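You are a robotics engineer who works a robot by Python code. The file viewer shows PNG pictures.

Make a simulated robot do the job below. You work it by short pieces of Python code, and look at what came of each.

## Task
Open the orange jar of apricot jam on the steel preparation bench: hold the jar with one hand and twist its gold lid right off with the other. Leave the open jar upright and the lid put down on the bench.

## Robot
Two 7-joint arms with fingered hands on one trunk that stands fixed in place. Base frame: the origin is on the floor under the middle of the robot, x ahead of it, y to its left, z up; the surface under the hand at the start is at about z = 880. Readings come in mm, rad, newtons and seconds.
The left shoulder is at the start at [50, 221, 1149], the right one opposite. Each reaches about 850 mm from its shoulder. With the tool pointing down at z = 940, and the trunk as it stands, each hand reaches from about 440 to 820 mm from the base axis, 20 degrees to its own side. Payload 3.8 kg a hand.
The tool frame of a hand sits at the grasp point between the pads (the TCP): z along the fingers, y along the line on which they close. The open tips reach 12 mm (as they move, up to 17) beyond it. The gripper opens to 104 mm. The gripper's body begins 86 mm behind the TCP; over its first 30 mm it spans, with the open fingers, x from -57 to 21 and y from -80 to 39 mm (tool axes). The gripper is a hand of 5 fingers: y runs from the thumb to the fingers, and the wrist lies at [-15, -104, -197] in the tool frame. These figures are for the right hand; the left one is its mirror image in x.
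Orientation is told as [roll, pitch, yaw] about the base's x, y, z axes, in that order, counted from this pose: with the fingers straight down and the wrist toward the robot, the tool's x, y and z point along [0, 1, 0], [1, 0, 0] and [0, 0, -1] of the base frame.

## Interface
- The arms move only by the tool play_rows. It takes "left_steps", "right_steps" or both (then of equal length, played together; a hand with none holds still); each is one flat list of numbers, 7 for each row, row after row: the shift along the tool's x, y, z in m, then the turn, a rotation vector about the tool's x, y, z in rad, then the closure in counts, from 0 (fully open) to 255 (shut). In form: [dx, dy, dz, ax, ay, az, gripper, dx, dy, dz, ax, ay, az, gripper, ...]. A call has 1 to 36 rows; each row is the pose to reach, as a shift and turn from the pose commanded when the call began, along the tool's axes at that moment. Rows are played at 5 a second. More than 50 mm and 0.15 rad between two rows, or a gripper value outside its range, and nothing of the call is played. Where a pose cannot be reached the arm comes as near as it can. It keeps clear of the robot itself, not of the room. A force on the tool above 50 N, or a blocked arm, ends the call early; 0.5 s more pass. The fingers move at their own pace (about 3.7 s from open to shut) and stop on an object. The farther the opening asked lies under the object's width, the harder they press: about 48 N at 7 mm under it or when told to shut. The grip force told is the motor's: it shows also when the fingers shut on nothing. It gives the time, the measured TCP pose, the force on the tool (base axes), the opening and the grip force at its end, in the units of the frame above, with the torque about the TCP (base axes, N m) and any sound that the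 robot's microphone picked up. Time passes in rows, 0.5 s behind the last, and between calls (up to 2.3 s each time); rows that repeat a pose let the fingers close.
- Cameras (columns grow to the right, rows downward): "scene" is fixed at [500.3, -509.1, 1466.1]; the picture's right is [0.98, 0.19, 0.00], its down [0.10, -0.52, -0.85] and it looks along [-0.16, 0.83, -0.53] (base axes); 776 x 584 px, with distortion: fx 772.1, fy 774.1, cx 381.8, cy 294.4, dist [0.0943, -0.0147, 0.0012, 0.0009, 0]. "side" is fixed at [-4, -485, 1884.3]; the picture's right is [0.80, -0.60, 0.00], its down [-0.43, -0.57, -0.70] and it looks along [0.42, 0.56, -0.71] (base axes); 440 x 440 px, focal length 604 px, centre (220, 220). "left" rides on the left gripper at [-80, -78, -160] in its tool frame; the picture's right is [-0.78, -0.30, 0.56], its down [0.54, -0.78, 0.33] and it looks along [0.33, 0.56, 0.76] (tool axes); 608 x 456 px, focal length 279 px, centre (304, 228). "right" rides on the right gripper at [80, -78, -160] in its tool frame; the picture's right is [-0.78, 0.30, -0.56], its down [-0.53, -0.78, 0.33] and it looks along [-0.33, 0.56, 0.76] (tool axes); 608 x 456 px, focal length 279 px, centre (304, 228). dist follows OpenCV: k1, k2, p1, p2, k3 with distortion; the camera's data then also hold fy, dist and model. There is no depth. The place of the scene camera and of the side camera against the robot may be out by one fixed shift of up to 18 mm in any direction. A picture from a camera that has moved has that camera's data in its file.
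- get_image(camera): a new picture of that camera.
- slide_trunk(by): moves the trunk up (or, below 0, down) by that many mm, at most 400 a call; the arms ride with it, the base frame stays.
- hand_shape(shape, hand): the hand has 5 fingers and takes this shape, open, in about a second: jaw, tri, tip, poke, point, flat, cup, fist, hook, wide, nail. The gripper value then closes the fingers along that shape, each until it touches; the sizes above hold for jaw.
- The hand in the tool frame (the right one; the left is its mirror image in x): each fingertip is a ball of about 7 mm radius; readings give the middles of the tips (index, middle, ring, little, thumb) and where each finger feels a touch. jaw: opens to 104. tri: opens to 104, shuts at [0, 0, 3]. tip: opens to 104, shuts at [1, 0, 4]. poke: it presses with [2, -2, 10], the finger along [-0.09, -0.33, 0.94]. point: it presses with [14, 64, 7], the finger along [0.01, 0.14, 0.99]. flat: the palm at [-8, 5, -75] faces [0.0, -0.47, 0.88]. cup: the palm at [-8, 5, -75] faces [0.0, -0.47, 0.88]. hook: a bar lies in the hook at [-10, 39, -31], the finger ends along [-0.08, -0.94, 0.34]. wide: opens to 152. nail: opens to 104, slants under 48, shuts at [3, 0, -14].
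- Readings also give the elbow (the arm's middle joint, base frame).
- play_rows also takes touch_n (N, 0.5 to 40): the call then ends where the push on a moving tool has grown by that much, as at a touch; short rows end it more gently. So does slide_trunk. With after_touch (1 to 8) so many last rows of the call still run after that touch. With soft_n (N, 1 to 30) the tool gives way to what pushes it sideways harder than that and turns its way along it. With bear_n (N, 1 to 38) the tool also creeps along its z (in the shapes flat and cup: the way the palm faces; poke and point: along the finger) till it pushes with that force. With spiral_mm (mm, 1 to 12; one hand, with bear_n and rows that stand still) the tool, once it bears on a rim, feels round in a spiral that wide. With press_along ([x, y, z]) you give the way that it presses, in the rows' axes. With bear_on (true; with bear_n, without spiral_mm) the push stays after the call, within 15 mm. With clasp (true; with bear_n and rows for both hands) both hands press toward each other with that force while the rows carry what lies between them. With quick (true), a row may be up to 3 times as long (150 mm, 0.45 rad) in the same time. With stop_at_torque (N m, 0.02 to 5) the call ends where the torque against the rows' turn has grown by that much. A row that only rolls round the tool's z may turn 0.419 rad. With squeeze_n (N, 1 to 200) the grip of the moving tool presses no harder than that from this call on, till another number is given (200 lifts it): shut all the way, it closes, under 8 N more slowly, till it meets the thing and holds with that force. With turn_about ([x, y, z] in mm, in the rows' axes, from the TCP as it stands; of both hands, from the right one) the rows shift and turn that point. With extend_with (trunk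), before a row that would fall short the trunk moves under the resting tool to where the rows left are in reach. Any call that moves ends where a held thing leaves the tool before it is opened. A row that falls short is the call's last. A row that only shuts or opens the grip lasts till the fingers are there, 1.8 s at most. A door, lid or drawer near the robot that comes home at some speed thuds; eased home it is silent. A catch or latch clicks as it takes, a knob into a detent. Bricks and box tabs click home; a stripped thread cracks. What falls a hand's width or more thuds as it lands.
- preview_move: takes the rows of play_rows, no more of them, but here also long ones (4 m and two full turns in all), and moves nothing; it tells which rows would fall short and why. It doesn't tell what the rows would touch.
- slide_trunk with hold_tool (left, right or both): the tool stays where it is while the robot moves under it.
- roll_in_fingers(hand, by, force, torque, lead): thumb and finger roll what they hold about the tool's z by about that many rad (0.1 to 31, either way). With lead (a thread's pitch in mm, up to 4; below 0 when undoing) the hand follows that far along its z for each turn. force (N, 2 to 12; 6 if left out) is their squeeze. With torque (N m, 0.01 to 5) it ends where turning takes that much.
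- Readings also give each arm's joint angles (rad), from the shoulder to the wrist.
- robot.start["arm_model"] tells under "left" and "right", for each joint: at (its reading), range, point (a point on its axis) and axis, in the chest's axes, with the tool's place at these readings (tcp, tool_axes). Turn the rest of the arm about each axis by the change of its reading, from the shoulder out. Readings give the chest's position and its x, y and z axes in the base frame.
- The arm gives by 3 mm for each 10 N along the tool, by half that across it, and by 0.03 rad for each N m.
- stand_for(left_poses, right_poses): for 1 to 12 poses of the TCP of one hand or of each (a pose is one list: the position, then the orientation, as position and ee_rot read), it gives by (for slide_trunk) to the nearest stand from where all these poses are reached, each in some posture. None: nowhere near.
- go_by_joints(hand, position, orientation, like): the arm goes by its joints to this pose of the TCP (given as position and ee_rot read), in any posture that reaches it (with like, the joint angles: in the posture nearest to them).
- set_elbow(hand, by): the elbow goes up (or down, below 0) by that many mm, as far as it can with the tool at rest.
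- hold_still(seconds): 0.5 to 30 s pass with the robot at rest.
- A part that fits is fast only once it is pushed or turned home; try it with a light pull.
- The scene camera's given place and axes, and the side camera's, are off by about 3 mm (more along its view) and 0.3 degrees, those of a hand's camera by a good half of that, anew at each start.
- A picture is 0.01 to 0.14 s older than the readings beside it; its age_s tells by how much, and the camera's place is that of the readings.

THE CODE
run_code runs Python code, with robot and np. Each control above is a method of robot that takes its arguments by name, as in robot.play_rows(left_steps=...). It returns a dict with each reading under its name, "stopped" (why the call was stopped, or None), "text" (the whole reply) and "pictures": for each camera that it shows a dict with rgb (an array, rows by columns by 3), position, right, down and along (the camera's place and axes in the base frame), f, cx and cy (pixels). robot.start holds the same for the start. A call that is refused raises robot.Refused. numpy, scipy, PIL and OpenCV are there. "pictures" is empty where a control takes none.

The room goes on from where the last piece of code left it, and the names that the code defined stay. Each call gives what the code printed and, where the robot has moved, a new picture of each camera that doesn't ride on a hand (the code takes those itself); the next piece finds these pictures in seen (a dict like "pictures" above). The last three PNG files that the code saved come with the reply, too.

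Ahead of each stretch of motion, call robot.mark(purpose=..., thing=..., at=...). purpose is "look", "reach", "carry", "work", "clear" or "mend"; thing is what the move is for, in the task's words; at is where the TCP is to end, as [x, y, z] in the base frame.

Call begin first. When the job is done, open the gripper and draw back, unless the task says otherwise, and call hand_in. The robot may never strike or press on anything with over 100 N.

Request:
begin()

```text
The code runs in /workdir/runs/start0.
t: 0.0
left_position: [482.8, 322.8, 1146.8]
left_ee_rot: [0.0, 0.0, 0.0]
left_contact_force: [0.0, 0.2, -0.1]
left_wrist_torque: [-0.03, 0.02, 0.03]
left_gripper_width: 103.9
left_grasp_force: 0.1
left_shape: jaw
left_fingertips: [[-6.2, 57.7, 2.8], [10.8, 59.0, 3.9], [27.6, 60.0, 0.3], [42.9, 56.6, -18.8], [0.2, -58.7, 2.0]]
left_joint angles: [1.19, 1.004, -0.283, 1.946, 1.133, -1.909, 0.496]
left_elbow: [206.2, 462.3, 1094.4]
right_position: [529.6, -155.1, 1137.1]
right_ee_rot: [-0.001, 0.001, 0.0]
right_contact_force: [-0.4, -0.5, 0.0]
right_wrist_torque: [0.02, 0.02, 0.03]
right_gripper_width: 103.7
right_grasp_force: 0.0
right_shape: jaw
right_fingertips: [[6.4, 57.9, 2.9], [-10.8, 58.5, 4.2], [-27.5, 58.6, 0.4], [-42.4, 56.7, -19.5], [0.0, -59.1, 2.0]]
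right_joint angles: [1.637, 0.742, -0.922, 1.847, -2.04, 1.803, -2.264]
right_elbow: [283.3, -402.6, 1149.9]
trunk travel left (down, up): [-227.0, 229.0]
chest position: [11.2, -0.0, 1154.8]
chest axes: [[0.9903, -0.0002, -0.1387], [0.0002, 1.0, 0.0], [0.1387, 0.0, 0.9903]]
at 0 s; pictures: scene, side
```

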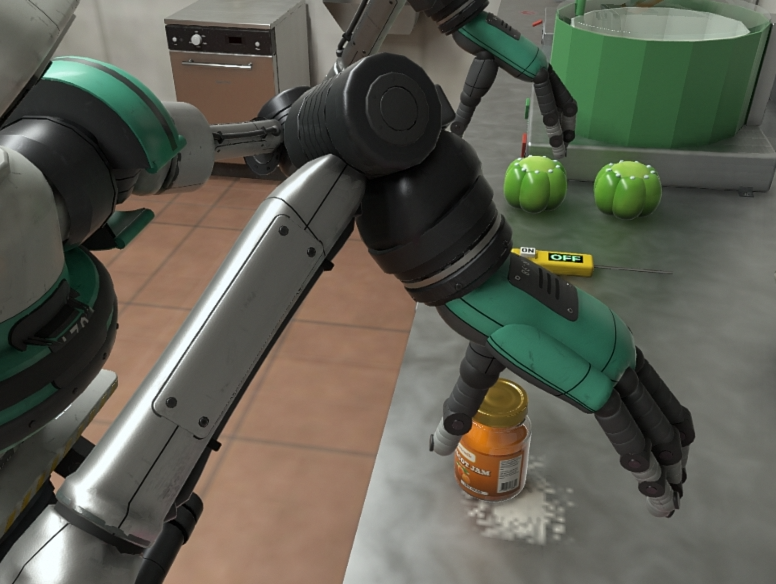

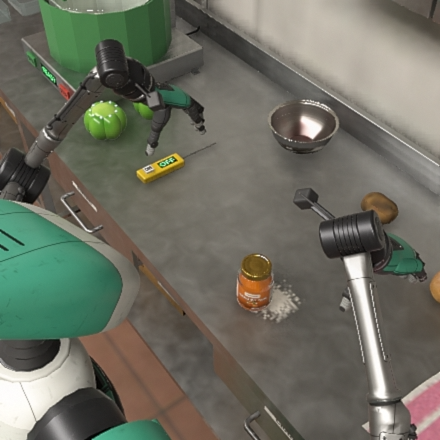

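```python
from PIL import Image
import json
print(robot.start.keys())
print(robot.start['arm_model'])
P={}
for c in ['scene','side','left','right']:
    r=robot.get_image(camera=c)
    p=r['pictures'][c]; P[c]=p
    print(c,{k:v for k,v in p.items() if k!='rgb'})
    Image.fromarray(p['rgb']).save(f'{c}0.png')
Image.fromarray(P['scene']['rgb']).crop((400,340,620,570)).resize((880,920),Image.BICUBIC).save('a.png')
Image.fromarray(P['side']['rgb']).crop((210,230,320,340)).resize((880,880),Image.BICUBIC).save('b.png')
Image.fromarray(np.hstack([P['left']['rgb'],P['right']['rgb']])).save('c.png')
```

```text
dict_keys(['stopped', 'text', 't', 'left_position', 'left_ee_rot', 'left_contact_force', 'left_wrist_torque', 'left_gripper_width', 'left_grasp_force', 'left_shape', 'left_fingertips', 'left_joint angles', 'left_elbow', 'right_position', 'right_ee_rot', 'right_contact_force', 'right_wrist_torque', 'right_gripper_width', 'right_grasp_force', 'right_shape', 'right_fingertips', 'right_joint angles', 'right_elbow', 'trunk travel left (down, up)', 'chest position', 'chest axes', 'pictures', 'arm_model'])
{'left': {'at': [1.18979, 1.00426, -0.28257, 1.94569, 1.13342, -1.90887, 0.49498], 'range': [[-1.15192, 2.96706], [-0.40143, 2.56563], [-2.56563, 2.56563], [0.03491, 2.51327], [-2.86234, 2.86234], [-2.00713, 2.00713], [-3.00197, 3.00197]], 'point': [[39.7, 152.0, 0.2], [39.7, 221.0, 0.2], [83.3, 295.0, -17.2], [202.2, 463.0, -34.2], [259.2, 437.6, 55.2], [337.9, 337.6, 238.4], [376.7, 337.6, 199.5]], 'axis': [[0.0, -1.0, 0.0], [0.3716, 0.0, 0.9284], [-0.4983, -0.8437, 0.1995], [0.6486, -0.5155, -0.56], [-0.3528, 0.4482, -0.8213], [-0.3362, -0.8799, -0.3358], [-0.7068, 0.0001, 0.7074]], 'slides': [False, False, False, False, False, False, False], 'tcp': [468.7, 322.6, 57.5],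 'tool_axes': [[0.0001, 1.0, 0.0], [0.9903, -0.0001, 0.1387], [0.1387, 0.0, -0.9903]]}, 'right': {'at': [1.63677, 0.74107, -0.92101, 1.84691, -2.03959, 1.8031, -2.26299], 'range': [[-1.15192, 2.96706], [-0.40143, 2.56563], [-2.56563, 2.56563], [0.03491, 2.51327], [-2.86234, 2.86234], [-2.00713, 2.00713], [-3.00197, 3.00197]], 'point': [[39.7, -152.1, 0.2], [39.7, -221.2, 0.2], [104.2, -280.3, 4.5], [269.3, -400.9, 33.4], [323.3, -336.8, 103.1], [385.0, -169.7, 237.3], [423.9, -169.7, 198.4]], 'axis': [[0.0, -1.0, 0.0], [0.0662, 0.0, -0.9978], [0.7361, -0.6751, 0.0488], [-0.4603, -0.4464, 0.7674], [0.2768, 0.7491, 0.6018], [-0.5445, 0.6383, -0.5441], [0.7068, -0.0001, -0.7075]], 'slides': [False, False, False, False, False, False, False], 'tcp': [515.8, -154.7, 56.5], 'tool_axes': [[0.0002, 1.0, 0.0001], [0.9903, -0.0002, 0.1387], [0.1387, 0.0, -0.9903]]}}
scene {'position': array([ 500.3, -509.1, 1466.1]), 'right': array([0.9822, 0.188 , 0.    ]), 'down': array([ 0.0991, -0.5175, -0.8499]), 'along': array([-0.1598,  0.8348, -0.5269]), 'f': 772.1, 'cx': 381.8, 'cy': 294.4, 'fy': 774.1, 'dist': array([ 0.0943, -0.0147,  0.0012,  0.0009,  0.    ]), 'model': 'radial', 'age_s': 0.036}
side {'position': array([  -4. , -485. , 1884.3]), 'right': array([ 0.8017, -0.5977,  0.    ]), 'down': array([-0.4254, -0.5707, -0.7024]), 'along': array([ 0.4198,  0.5631, -0.7118]), 'f': 604.4, 'cx': 220.0, 'cy': 220.0, 'age_s': 0.019}
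left {'position': array([ 405.4,  243.4, 1306.5]), 'right': array([-0.2958, -0.7771, -0.5556]), 'down': array([-0.7762,  0.5345, -0.3344]), 'along': array([ 0.5568,  0.3323, -0.7613]), 'f': 279.2, 'cx': 304.0, 'cy': 228.0, 'age_s': 0.02}
right {'position': array([ 451.1,  -72.7, 1298.6]), 'right': array([ 0.2953, -0.777 ,  0.5559]), 'down': array([-0.7775, -0.5336, -0.3327]), 'along': array([ 0.5552, -0.3341, -0.7617]), 'f': 279.2, 'cx': 304.0, 'cy': 228.0, 'age_s': 0.036}
at 0 s; pictures: a.png, b.png, c.png
```

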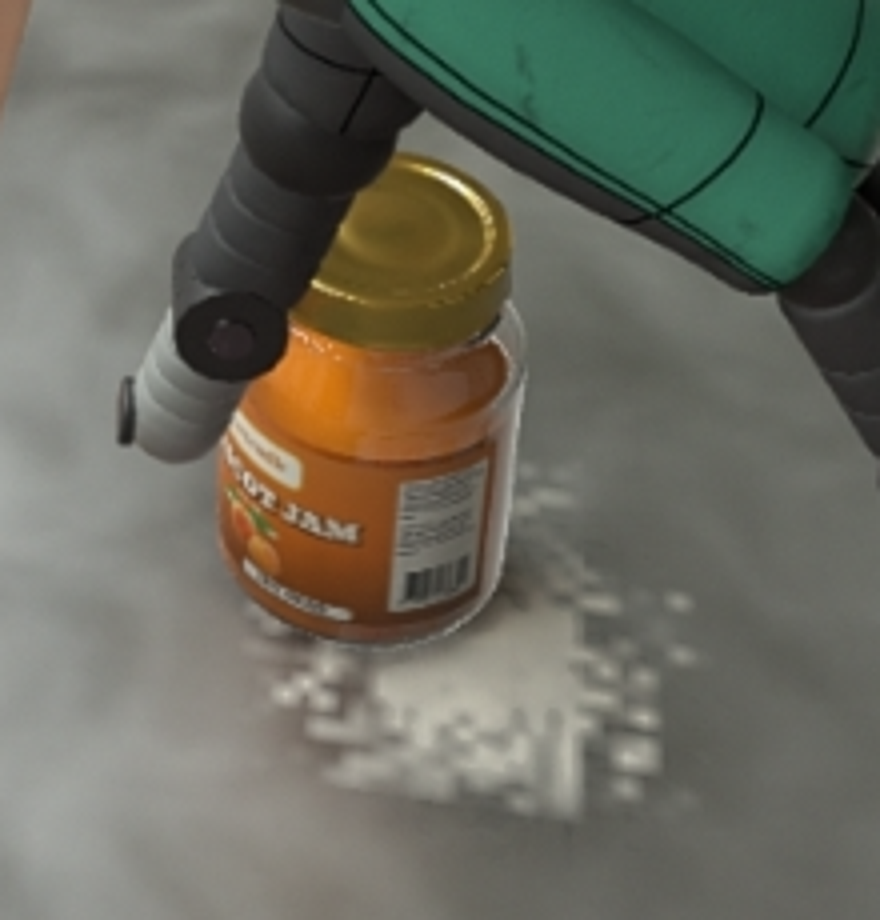

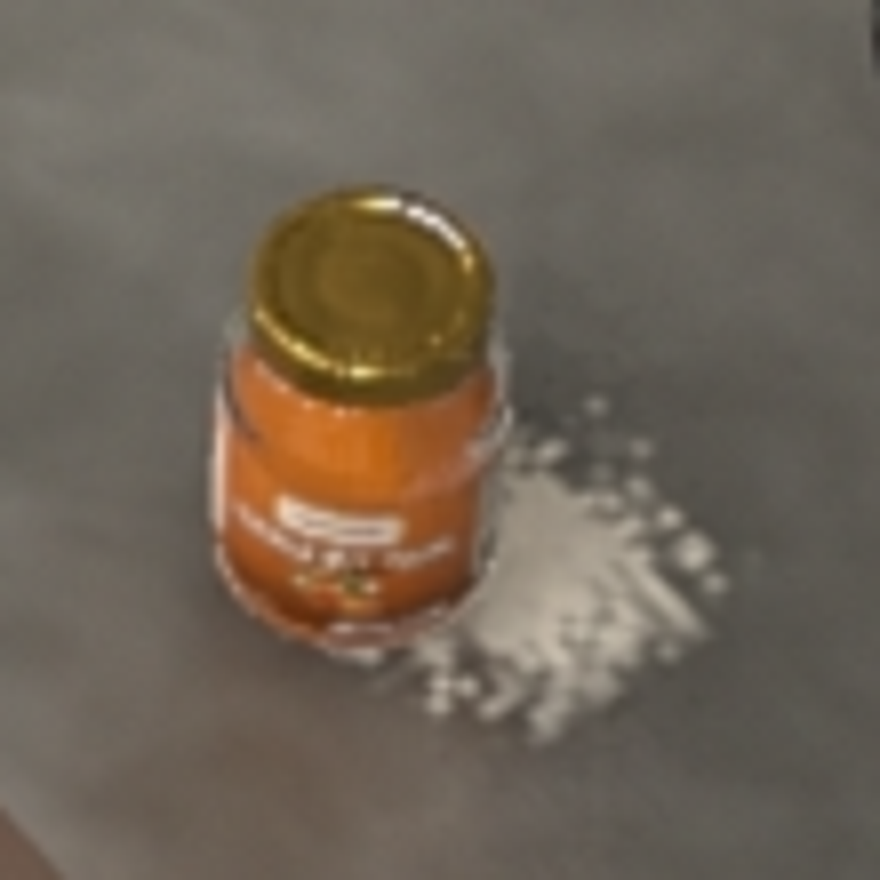

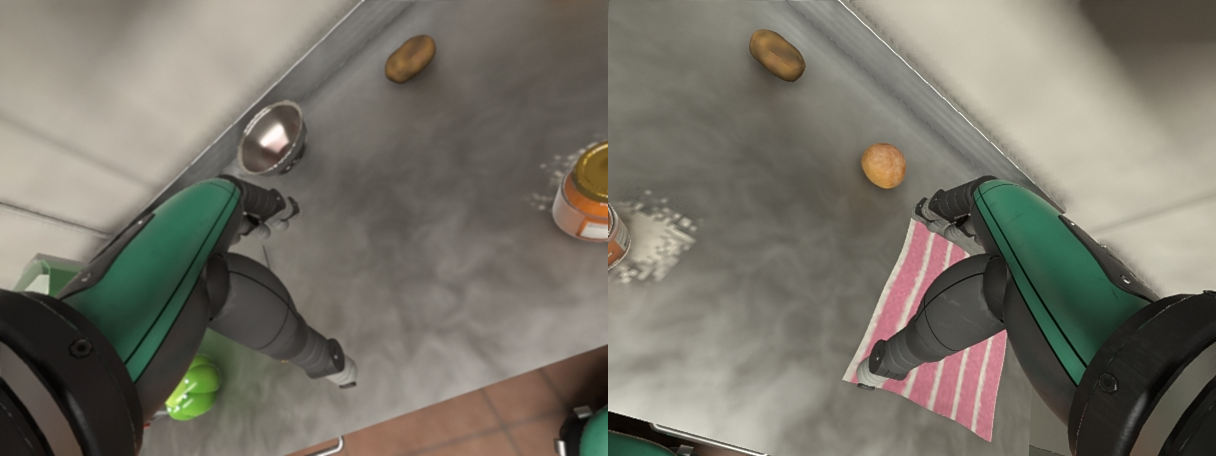

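```python
import cv2
from scipy.spatial.transform import Rotation as Rot
from scipy.optimize import least_squares
from PIL import ImageDraw
R0=np.array([[0,1,0],[1,0,0],[0,0,-1.]]).T
def Rof(rpy): return Rot.from_euler('xyz',rpy).as_matrix()@R0
def rpyof(R): return Rot.from_matrix(R@R0.T).as_euler('xyz')
def proj(p,X,sh=np.zeros(3)):
    X=np.atleast_2d(X)-(p['position']+sh)
    x=X@p['right'];y=X@p['down'];z=X@p['along']
    x=x/z;y=y/z
    if 'dist' in p:
        k1,k2,p1,p2,k3=p['dist'];r2=x*x+y*y
        f=1+k1*r2+k2*r2**2+k3*r2**3
        x,y=x*f+2*p1*x*y+p2*(r2+2*x*x),y*f+p1*(r2+2*y*y)+2*p2*x*y
    return np.stack([p['f']*x+p['cx'],p.get('fy',p['f'])*y+p['cy']],1)
def ray(p,u,v):
    K=np.array([[p['f'],0,p['cx']],[0,p.get('fy',p['f']),p['cy']],[0,0,1.]])
    xy=cv2.undistortPoints(np.array([[[u,v]]],float),K,p.get('dist',np.zeros(5)))[0,0]
    d=xy[0]*p['right']+xy[1]*p['down']+p['along'];return d/np.linalg.norm(d)
def onz(p,u,v,z,sh=np.zeros(3)):
    d=ray(p,u,v);o=p['position']+sh;return o+d*(z-o[2])/d[2]
def tri(obs):
    A=np.zeros((3,3));b=np.zeros(3)
    for p,u,v in obs:
        d=ray(p,u,v);M=np.eye(3)-np.outer(d,d);A+=M;b+=M@p['position']
    X=np.linalg.solve(A,b)
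    return X,[np.round(proj(p,X)[0]-[u,v],1) for p,u,v in obs]
def tips(r,h):
    return np.array(r[h+'_position'])+np.array(r[h+'_fingertips'])@Rof(r[h+'_ee_rot']).T
def crop(p,box,s,pts=(),lines=()):
    im=Image.fromarray(p['rgb']).crop(box).resize(((box[2]-box[0])*s,(box[3]-box[1])*s),Image.BICUBIC)
    d=ImageDraw.Draw(im)
    for u,v in pts:
        x=(u+.5-box[0])*s;y=(v+.5-box[1])*s
        d.ellipse((x-3,y-3,x+3,y+3),outline='red')
    for L in lines:
        d.line([((u+.5-box[0])*s,(v+.5-box[1])*s) for u,v in L],fill='cyan')
    return im
S=robot.start
print('lid',tri([(P['scene'],400+395/4,340+229/4),(P['side'],210+371/8,230+281/8)]))
print('potato',tri([(P['left'],410,59),(P['right'],777-608,55)]),tri([(P['left'],410,59),(P['right'],777-608,55),(P['side'],379,207)]))
T=np.vstack([tips(S,'left'),tips(S,'right')])
crop(P['scene'],(400,0,776,584),2,proj(P['scene'],T)).save('a.png')
crop(P['side'],(100,60,440,340),4,proj(P['side'],T)).save('b.png')
crop(P['left'],(488,120,608,260),7).save('c.png')
```

```text
lid (array([502.02371431,  77.08632545, 995.88187979]), [array([ 0.8, -1. ]), array([-0.1,  0.7])])
potato (array([864.74652669,  99.31531579, 918.53013685]), [array([0.3, 0.4]), array([ 0.3, -0.5])]) (array([877.78264125,  98.26718527, 912.30519497]), [array([-1.9, -0.4]), array([ 4.5, -0.4]), array([-3.3,  2. ])])
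at 0 s; pictures: a.png, b.png, c.png
```

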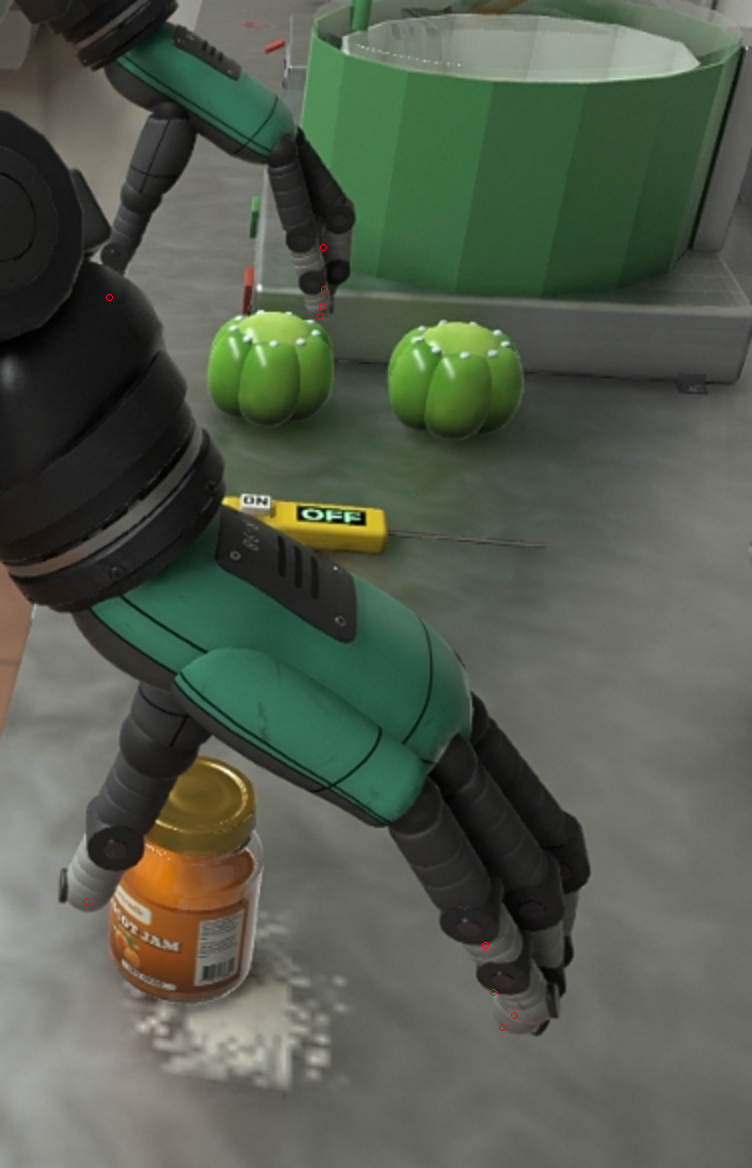

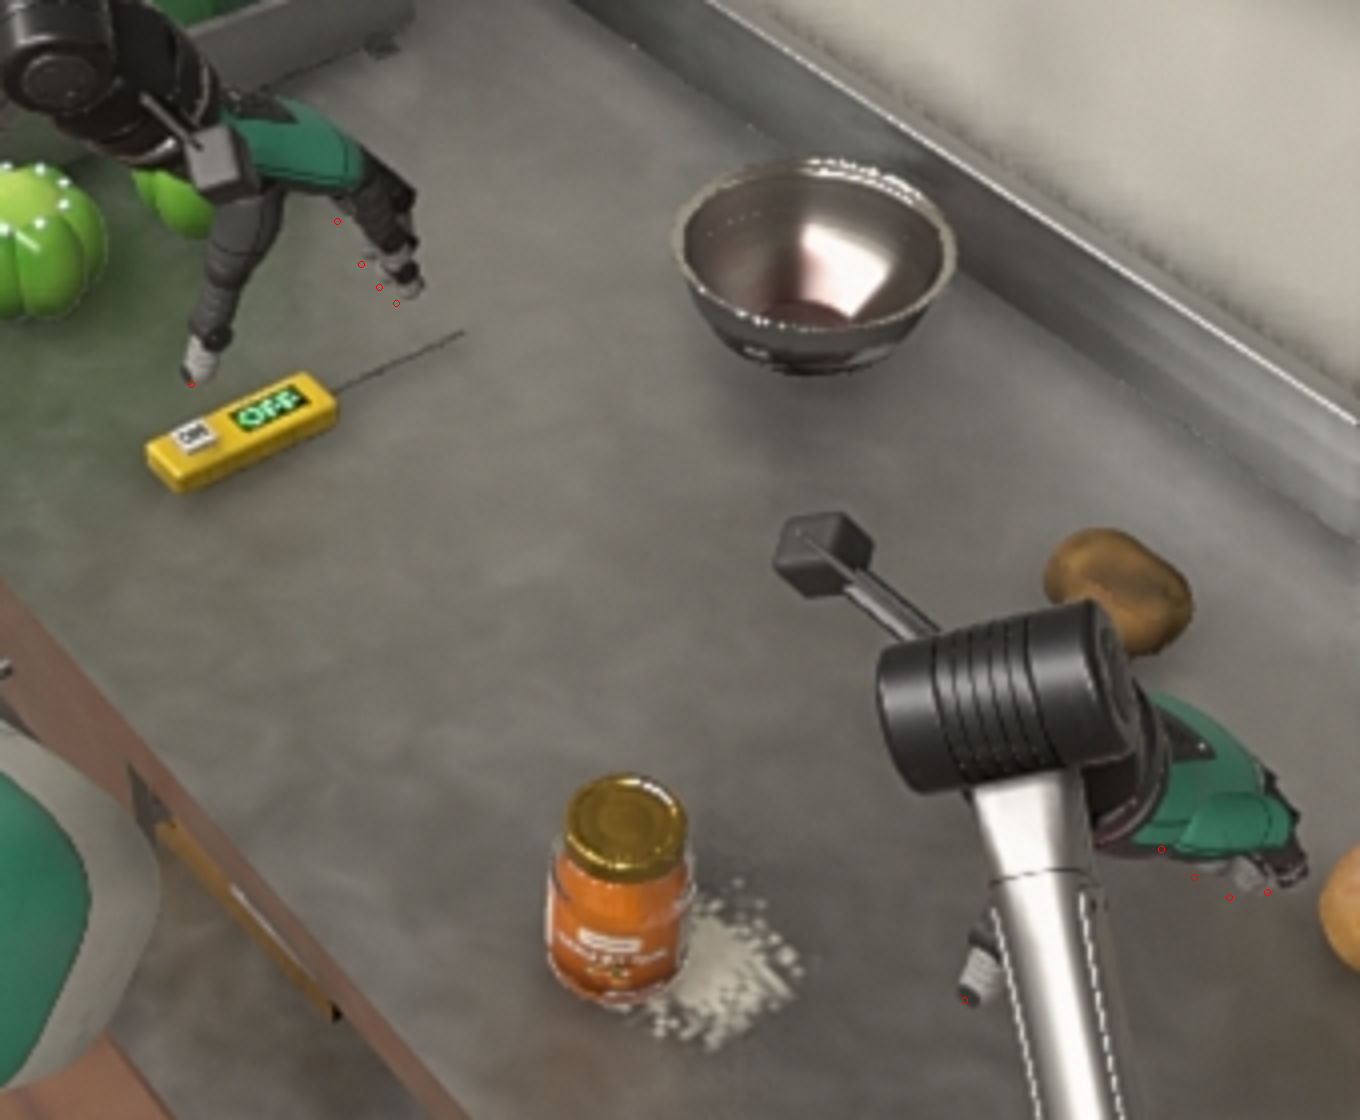

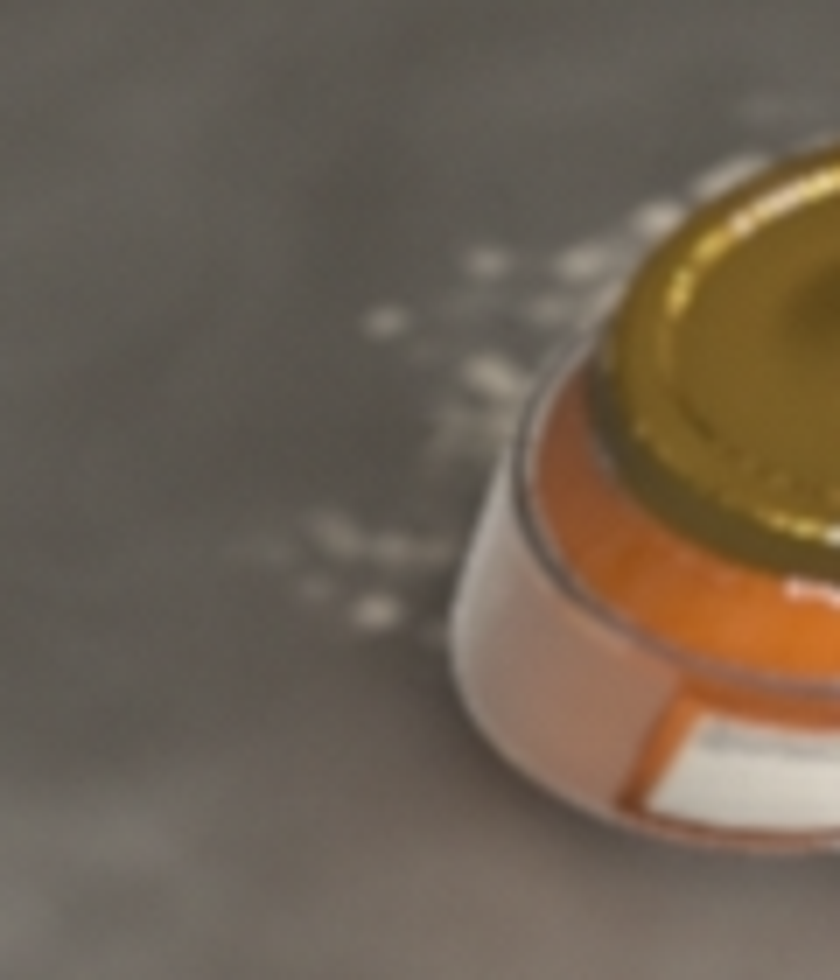

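```python
def ortho(p,z,x0,x1,y0,y1,s,sh=np.zeros(3)):
    xs=np.arange(x1,x0,-1/s);ys=np.arange(y1,y0,-1/s)
    Y,X=np.meshgrid(ys,xs)
    uv=proj(p,np.stack([X.ravel(),Y.ravel(),np.full(X.size,z)],1),sh).astype(np.float32)
    return cv2.remap(p['rgb'],uv[:,0].reshape(X.shape),uv[:,1].reshape(X.shape),cv2.INTER_CUBIC)
ims=[ortho(P[c],880,440,620,0,180,3) for c in ['scene','side','left','right']]
Image.fromarray(np.vstack([np.hstack(ims[:2]),np.hstack(ims[2:])])).save('a.png')
a=crop(P['scene'],(415,410,475,470),8,proj(P['scene'],T));b=crop(P['scene'],(630,465,690,525),8,proj(P['scene'],T));c=crop(P['scene'],(530,110,590,170),8,proj(P['scene'],T))
d=crop(P['side'],(135,135,165,165),16,proj(P['side'],T));e=crop(P['side'],(185,115,215,145),16,proj(P['side'],T));f=crop(P['side'],(330,290,360,320),16,proj(P['side'],T))
Image.fromarray(np.vstack([np.hstack([a,b,c]),np.hstack([d,e,f])])).save('b.png')
Image.fromarray(np.hstack([crop(P['left'],(200,160,400,420),3,proj(P['left'],T[:5])),crop(P['right'],(208,160,408,420),3,proj(P['right'],T[5:]))])).save('c.png')
```

```text
at 0 s; pictures: a.png, b.png, c.png
```

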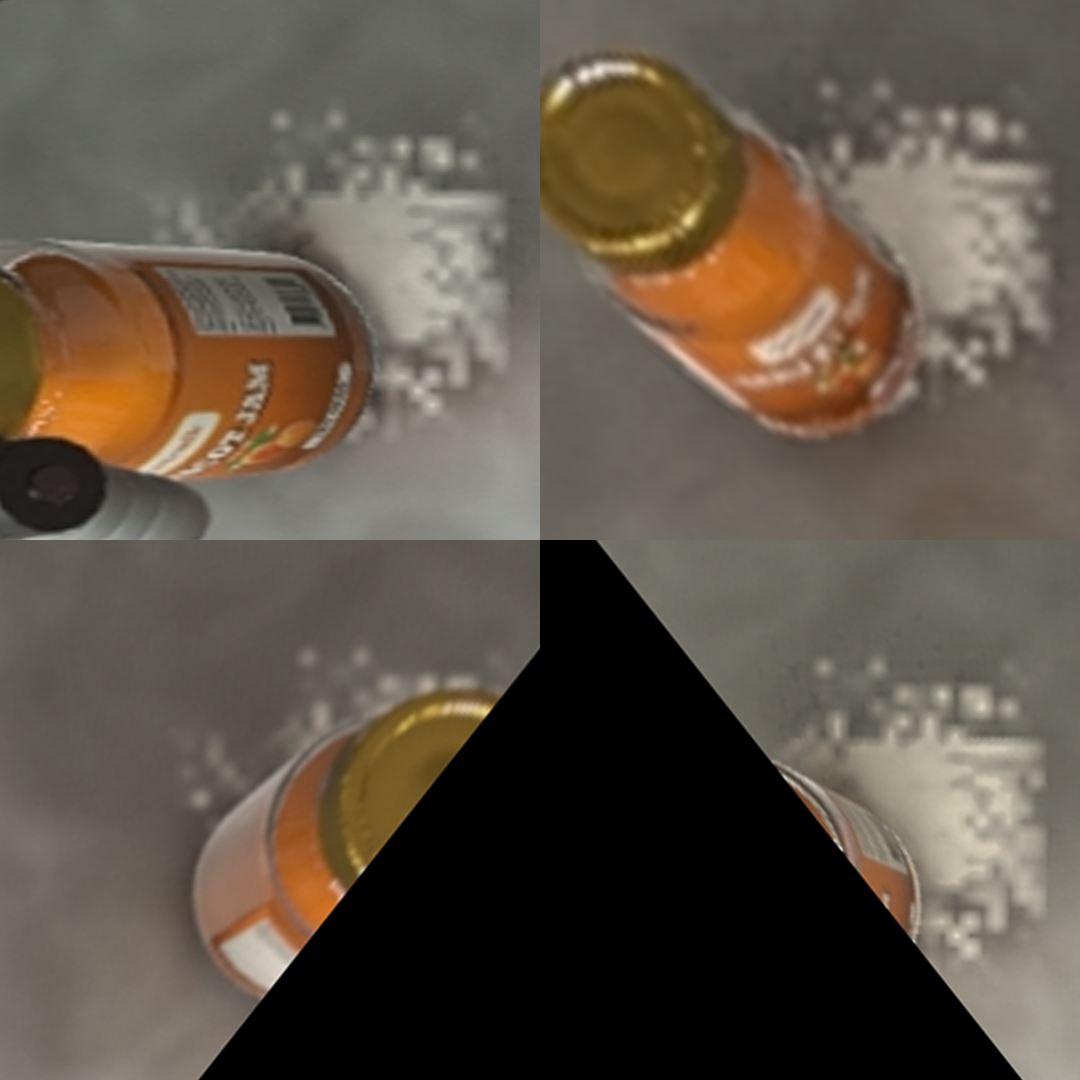

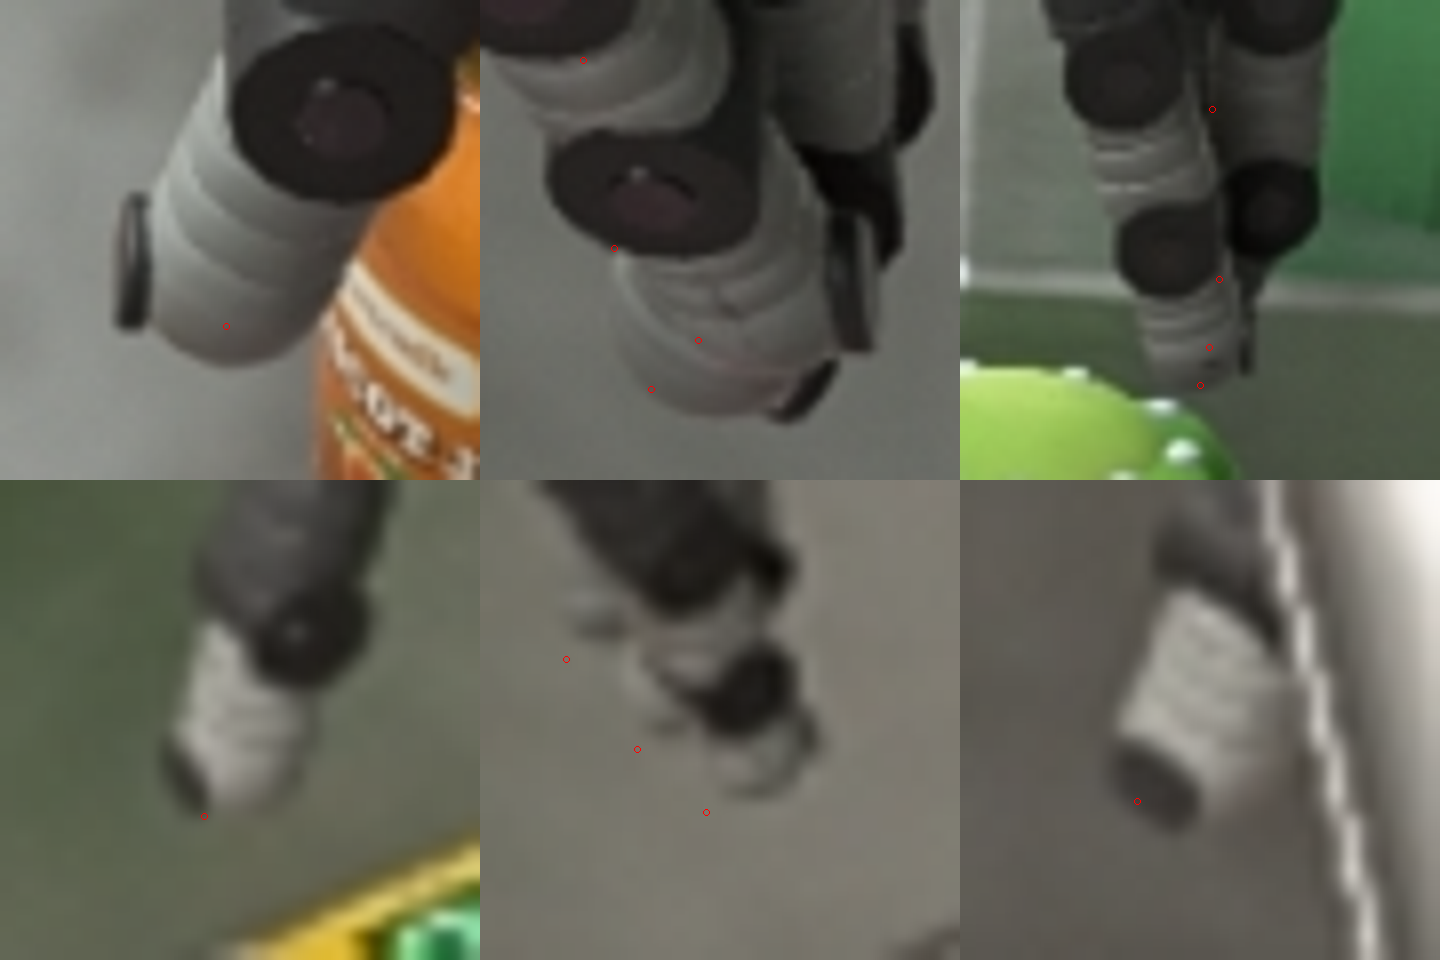

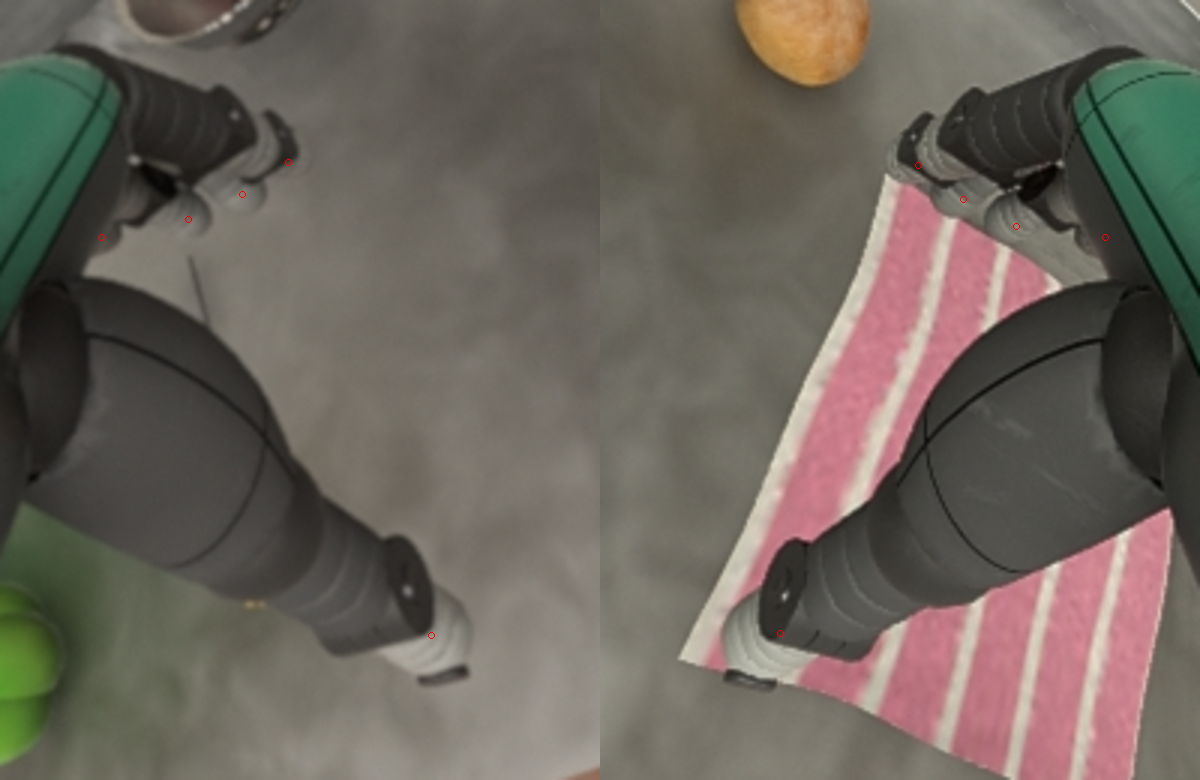

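```python
def o2p(c,u,v): return proj(P[c],[620-v/3,180-u/3,880])[0]
feats={'f1':{'scene':o2p('scene',281,120),'side':o2p('side',288,89),'left':o2p('left',308,118),'right':o2p('right',284,127)},
'f2':{'scene':o2p('scene',335,119),'side':o2p('side',341,89),'left':o2p('left',361,117),'right':o2p('right',337,126)},
'f3':{'scene':o2p('scene',431,406),'side':o2p('side',435,376),'right':o2p('right',427,405)},
'f4':{'scene':o2p('scene',436,154),'side':o2p('side',443,123),'right':o2p('right',436,160)},
'pot':{'left':np.array([410,59.]),'right':np.array([169,55.]),'side':np.array([100+1118/4-.5,60+592/4-.5])}}
known=[('scene',T[9],(415+235/8-.5,410+275/8-.5)),('scene',T[6],(630+(715-480)/8-.5,465+320/8-.5)),('scene',T[0],(530+(1192-960)/8-.5,110+352/8-.5)),
('side',T[4],(135+238/16-.5,135+(755-480)/16-.5)),('side',T[0],(185+(755-480)/16-.5,115+(755-480)/16-.5)),('side',T[9],(330+(1195-960)/16-.5,290+(755-480)/16-.5))]
cams=['scene','side','left','right']
def adj(p,d):
    q=dict(p);R=Rot.from_rotvec(d[3:]).as_matrix()
    q['position']=p['position']+d[:3]
    for k in['right','down','along']:q[k]=R@p[k]
    return q
def unpack(x):
    sh=x[:3];D=x[3:27].reshape(4,6).copy();zb=x[27];F=x[28:].reshape(-1,3)
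    D2=D.copy();D2[:2,:3]+=sh
    return sh,D,{c:adj(P[c],D2[i]) for i,c in enumerate(cams)},zb,F,D2
def res(x):
    sh,D,Q,zb,F,_=unpack(x);r=list(sh/10)
    for i in range(4):
        s=1 if i<2 else .55
        r+=list(D[i,:3]/(2.5*s))+list(D[i,3:]/(.004*s))
    r.append((zb-880)/6)
    for (k,o),X in zip(feats.items(),F):
        for c,uv in o.items(): r+=list((proj(Q[c],X)[0]-uv)/(1 if k=='pot' else .4))
        if k!='pot': r.append((X[2]-zb)/.2)
    for c,X,uv in known: r+=list((proj(Q[c],X)[0]-uv)/(2 if c=='scene' else 1))
    return np.array(r)
x0=np.r_[np.zeros(27),880,np.ravel([tri([(P[c],*uv) for c,uv in o.items()])[0] for o in feats.values()])]
sol=least_squares(res,x0,x_scale='jac');sh,D,Q,zb,F,D2=unpack(sol.x)
np.set_printoptions(precision=3,suppress=True,linewidth=150)
print(sol.cost,sh,D,zb,F,sep='\n')
lid,e=tri([(Q['scene'],400+395/4-.5,340+229/4-.5),(Q['side'],210+371/8-.5,230+281/8-.5)]);print(lid,e)
def circ(c,z,r): 
    t=np.linspace(0,2*np.pi,73);return np.stack([c[0]+r*np.cos(t),c[1]+r*np.sin(t),np.full(73,z)],1)
def jarl(p,c,spec): return [proj(p,circ(c,z,r)) for z,r in spec]
spec=[(lid[2],30),(lid[2]-15,30),(lid[2]-35,37),(zb+3,37)]
crop(Q['scene'],(430,360,560,520),6,lines=jarl(Q['scene'],lid,spec)).save('a.png')
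crop(Q['side'],(220,240,290,320),12,lines=jarl(Q['side'],lid,spec)).save('b.png')
Image.fromarray(np.hstack([crop(Q['left'],(528,120,608,280),6,lines=jarl(Q['left'],lid,spec)),crop(Q['right'],(0,150,80,310),6,lines=jarl(Q['right'],lid,spec))])).save('c.png')
```

```text
26.064154953636866
[ -1.925  10.168 -12.488]
[[-1.668  2.684 -0.328  0.001 -0.002 -0.003]
 [ 1.547 -2.048 -0.452 -0.001  0.     0.001]
 [-0.593  0.622 -0.346  0.001  0.001  0.   ]
 [ 0.215 -1.856  0.902 -0.001 -0.001 -0.001]]
886.0236945052644
[[577.022  80.963 886.051]
 [577.311  63.557 886.043]
 [484.761  33.38  885.955]
 [565.969  30.862 886.053]
 [871.869  98.545 912.81 ]]
[500.009  85.736 986.342] [array([-0.2,  0.2]), array([ 0. , -0.1])]
at 0 s; pictures: a.png, b.png, c.png
```

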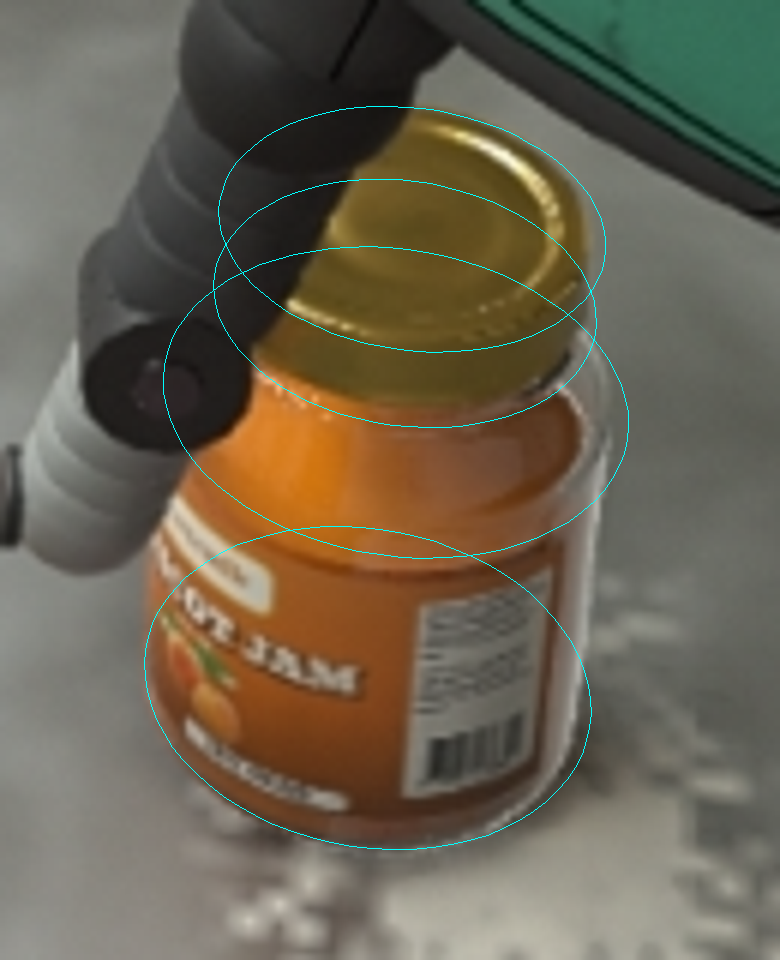

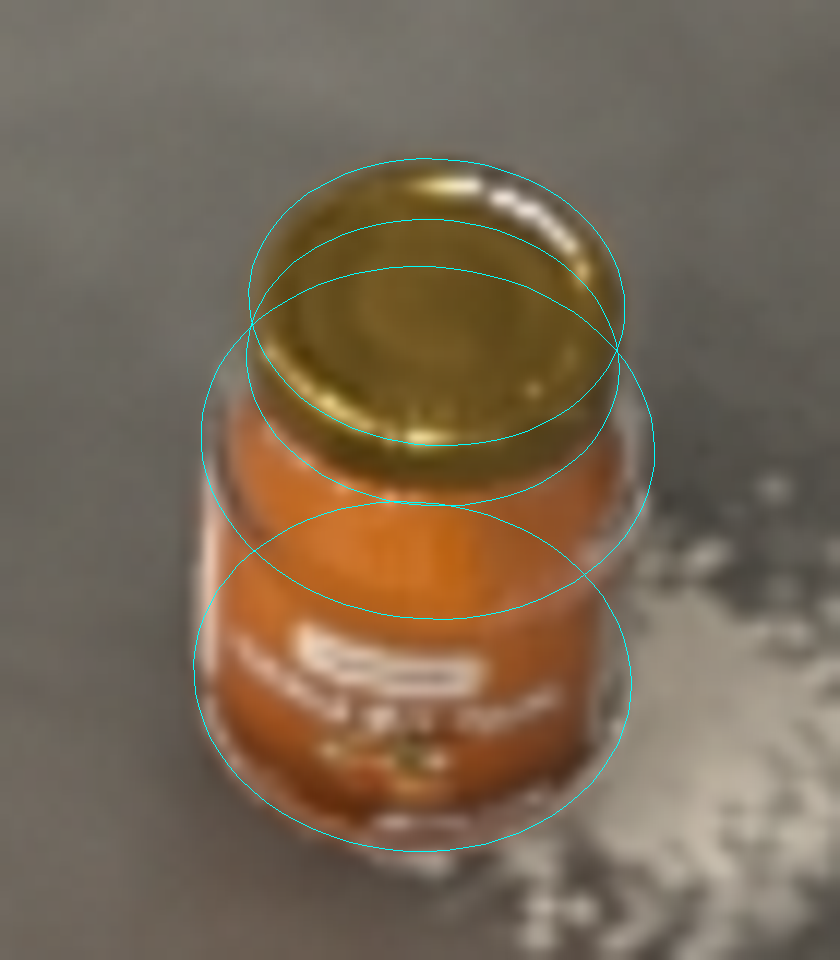

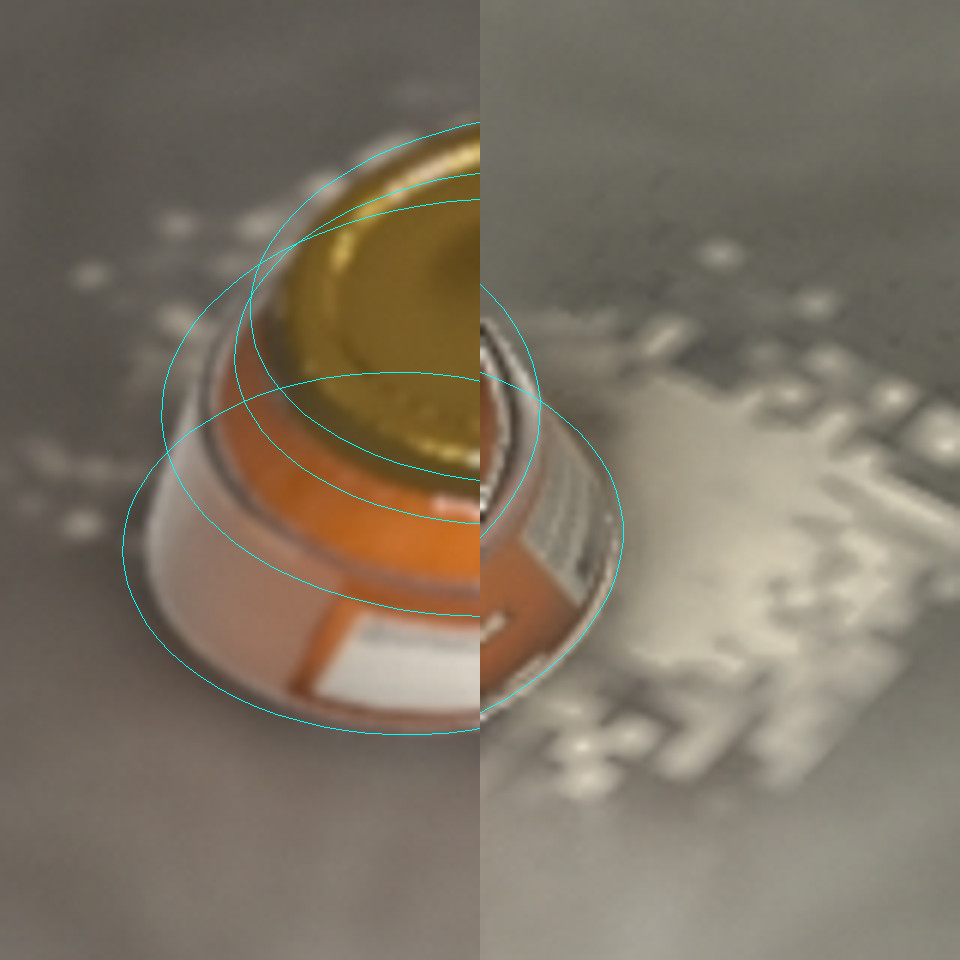

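```python
for n,uv in {'thermo L':(515,262),'thermo R':(592,272),'probe':(672,273),'pepper1':(535,203),'pepper2':(628,210),'edge1':(345,580),'edge2':(415,310)}.items():
    print(n,onz(Q['scene'],*uv,885))
from scipy.spatial.transform import Slerp
CMD={h:(np.array(S[h+'_position'],float),Rof(S[h+'_ee_rot'])) for h in['left','right']}
def rows(h,path):
    p0,Rr=CMD[h];o=[]
    for p,R,g in path:
        o+=list(Rr.T@(np.array(p)-p0)/1000)+list(Rot.from_matrix(Rr.T@R).as_rotvec())+[float(g)]
    return [float(v) for v in o]
def Ryaw(d): return Rof([0,0,np.radians(d)])
def Rside(head,tilt):
    h,t=np.radians([head,tilt]);z=np.array([np.cos(h)*np.cos(t),np.sin(h)*np.cos(t),-np.sin(t)]);y=np.array([-np.sin(h),np.cos(h),0]);return np.stack([np.cross(y,z),y,z],1)
J=np.array([500.,85.])
for head in(-90,-75,-60):
    RL=Rside(head,14);pL=np.r_[J,938]
    print(head,rpyof(RL),robot.preview_move(left_steps=rows('left',[(pL-RL[:,2]*90+[0,0,10],RL,0),(pL,RL,0)]))['text'])
for y0 in(-80,-60,-40):
    rr=rows('right',[(np.r_[J,1050],Ryaw(y0),0),(np.r_[J,988],Ryaw(y0),0)])
    base=rr[-7:]
    ys=np.arange(y0+15,260,15)
    for y in ys: rr+=base[:3]+[0,0,-np.radians(y),0]
    print(y0,list(enumerate(ys,3)),robot.preview_move(right_steps=[float(v) for v in rr])['text'])
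```

```text
thermo L [507.129 534.195 885.   ]
thermo R [617.859 525.032 885.   ]
probe [729.662 543.366 885.   ]
pepper1 [532.029 748.771 885.   ]
pepper2 [684.628 748.424 885.   ]
edge1 [383.794 -61.79  885.   ]
edge2 [379.975 375.421 885.   ]
-90 [-1.326  0.     0.   ] every row is in reach
left fingertips at the last pose, as now bent (base frame): [[558.0, 80.0, 943.0], [559.0, 84.0, 926.0], [560.0, 92.0, 910.0], [557.0, 114.0, 900.0], [441.0, 83.0, 937.0]]
-75 [-1.326 -0.     0.262] every row is in reach
left fingertips at the last pose, as now bent (base frame): [[557.0, 96.0, 943.0], [557.0, 99.0, 926.0], [556.0, 107.0, 910.0], [547.0, 127.0, 900.0], [443.0, 68.0, 937.0]]
-60 [-1.326 -0.     0.524] every row is in reach
left fingertips at the last pose, as now bent (base frame): [[552.0, 110.0, 943.0], [551.0, 113.0, 926.0], [548.0, 121.0, 910.0], [535.0, 138.0, 900.0], [450.0, 54.0, 937.0]]
-80 [(3, np.int64(-65)), (4, np.int64(-50)), (5, np.int64(-35)), (6, np.int64(-20)), (7, np.int64(-5)), (8, np.int64(10)), (9, np.int64(25)), (10, np.int64(40)), (11, np.int64(55)), (12, np.int64(70)), (13, np.int64(85)), (14, np.int64(100)), (15, np.int64(115)), (16, np.int64(130)), (17, np.int64(145)), (18, np.int64(160)), (19, np.int64(175)), (20, np.int64(190)), (21, np.int64(205)), (22, np.int64(220)), (23, np.int64(235)), (24, np.int64(250))] right hand would fall short: row 12, 13, 14, 15, 16, 17, 18, 19, 20, 21, 22, 23, 24 (row 12: joint 7 at its end (1 is at the shoulder); short by 0.0 mm and 0.105 rad; no clear posture reaches the last pose from here; it does with the tool turned by [0.105, -0.244, 0.0] rad about the base axes; with extend_with the robot looks for a place from which the rows are in reach)
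right fingertips at the last pose, as now bent (base frame): [[485.0, 29.0, 987.0], [469.0, 34.0, 986.0], [453.0, 40.0, 990.0], [440.0, 47.0, 1009.0], [520.0, 141.0, 988.0]]
-60 [(3, np.int64(-45)), (4, np.int64(-30)), (5, np.int64(-15)), (6, np.int64(0)), (7, np.int64(15)), (8, np.int64(30)), (9, np.int64(45)), (10, np.int64(60)), (11, np.int64(75)), (12, np.int64(90)), (13, np.int64(105)), (14, np.int64(120)), (15, np.int64(135)), (16, np.int64(150)), (17, np.int64(165)), (18, np.int64(180)), (19, np.int64(195)), (20, np.int64(210)), (21, np.int64(225)), (22, np.int64(240)), (23, np.int64(255))] right hand would fall short: row 11, 12, 13, 14, 15, 16, 17, 18, 19, 20, 21, 22, 23 (row 11: joint 7 at its end (1 is at the shoulder); short by 0.0 mm and 0.209 rad; no clear posture reaches the last pose from here; it does with the tool turned by [0.244, -0.07, 0.0] rad about the base axes; with extend_with the robot looks for a place from which the rows are in reach)
right fingertips at the last pose, as now bent (base frame): [[490.0, 28.0, 987.0], [474.0, 31.0, 986.0], [457.0, 36.0, 990.0], [443.0, 42.0, 1009.0], [515.0, 143.0, 988.0]]
-40 [(3, np.int64(-25)), (4, np.int64(-10)), (5, np.int64(5)), (6, np.int64(20)), (7, np.int64(35)), (8, np.int64(50)), (9, np.int64(65)), (10, np.int64(80)), (11, np.int64(95)), (12, np.int64(110)), (13, np.int64(125)), (14, np.int64(140)), (15, np.int64(155)), (16, np.int64(170)), (17, np.int64(185)), (18, np.int64(200)), (19, np.int64(215)), (20, np.int64(230)), (21, np.int64(245))] right hand would fall short: row 10, 11, 12, 13, 14, 15, 16, 17, 18, 19, 20, 21 (row 10: joint 7 at its end (1 is at the shoulder); short by 1.0 mm and 0.297 rad; no clear posture reaches the last pose from here; it does with the tool turned by [0.471, -0.227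, 0.0] rad about the base axes; with extend_with the robot looks for a place from which the rows are in reach)
right fingertips at the last pose, as now bent (base frame): [[481.0, 30.0, 987.0], [465.0, 37.0, 986.0], [449.0, 44.0, 990.0], [437.0, 52.0, 1009.0], [525.0, 139.0, 988.0]]
at 0 s; pictures: scene, side
```

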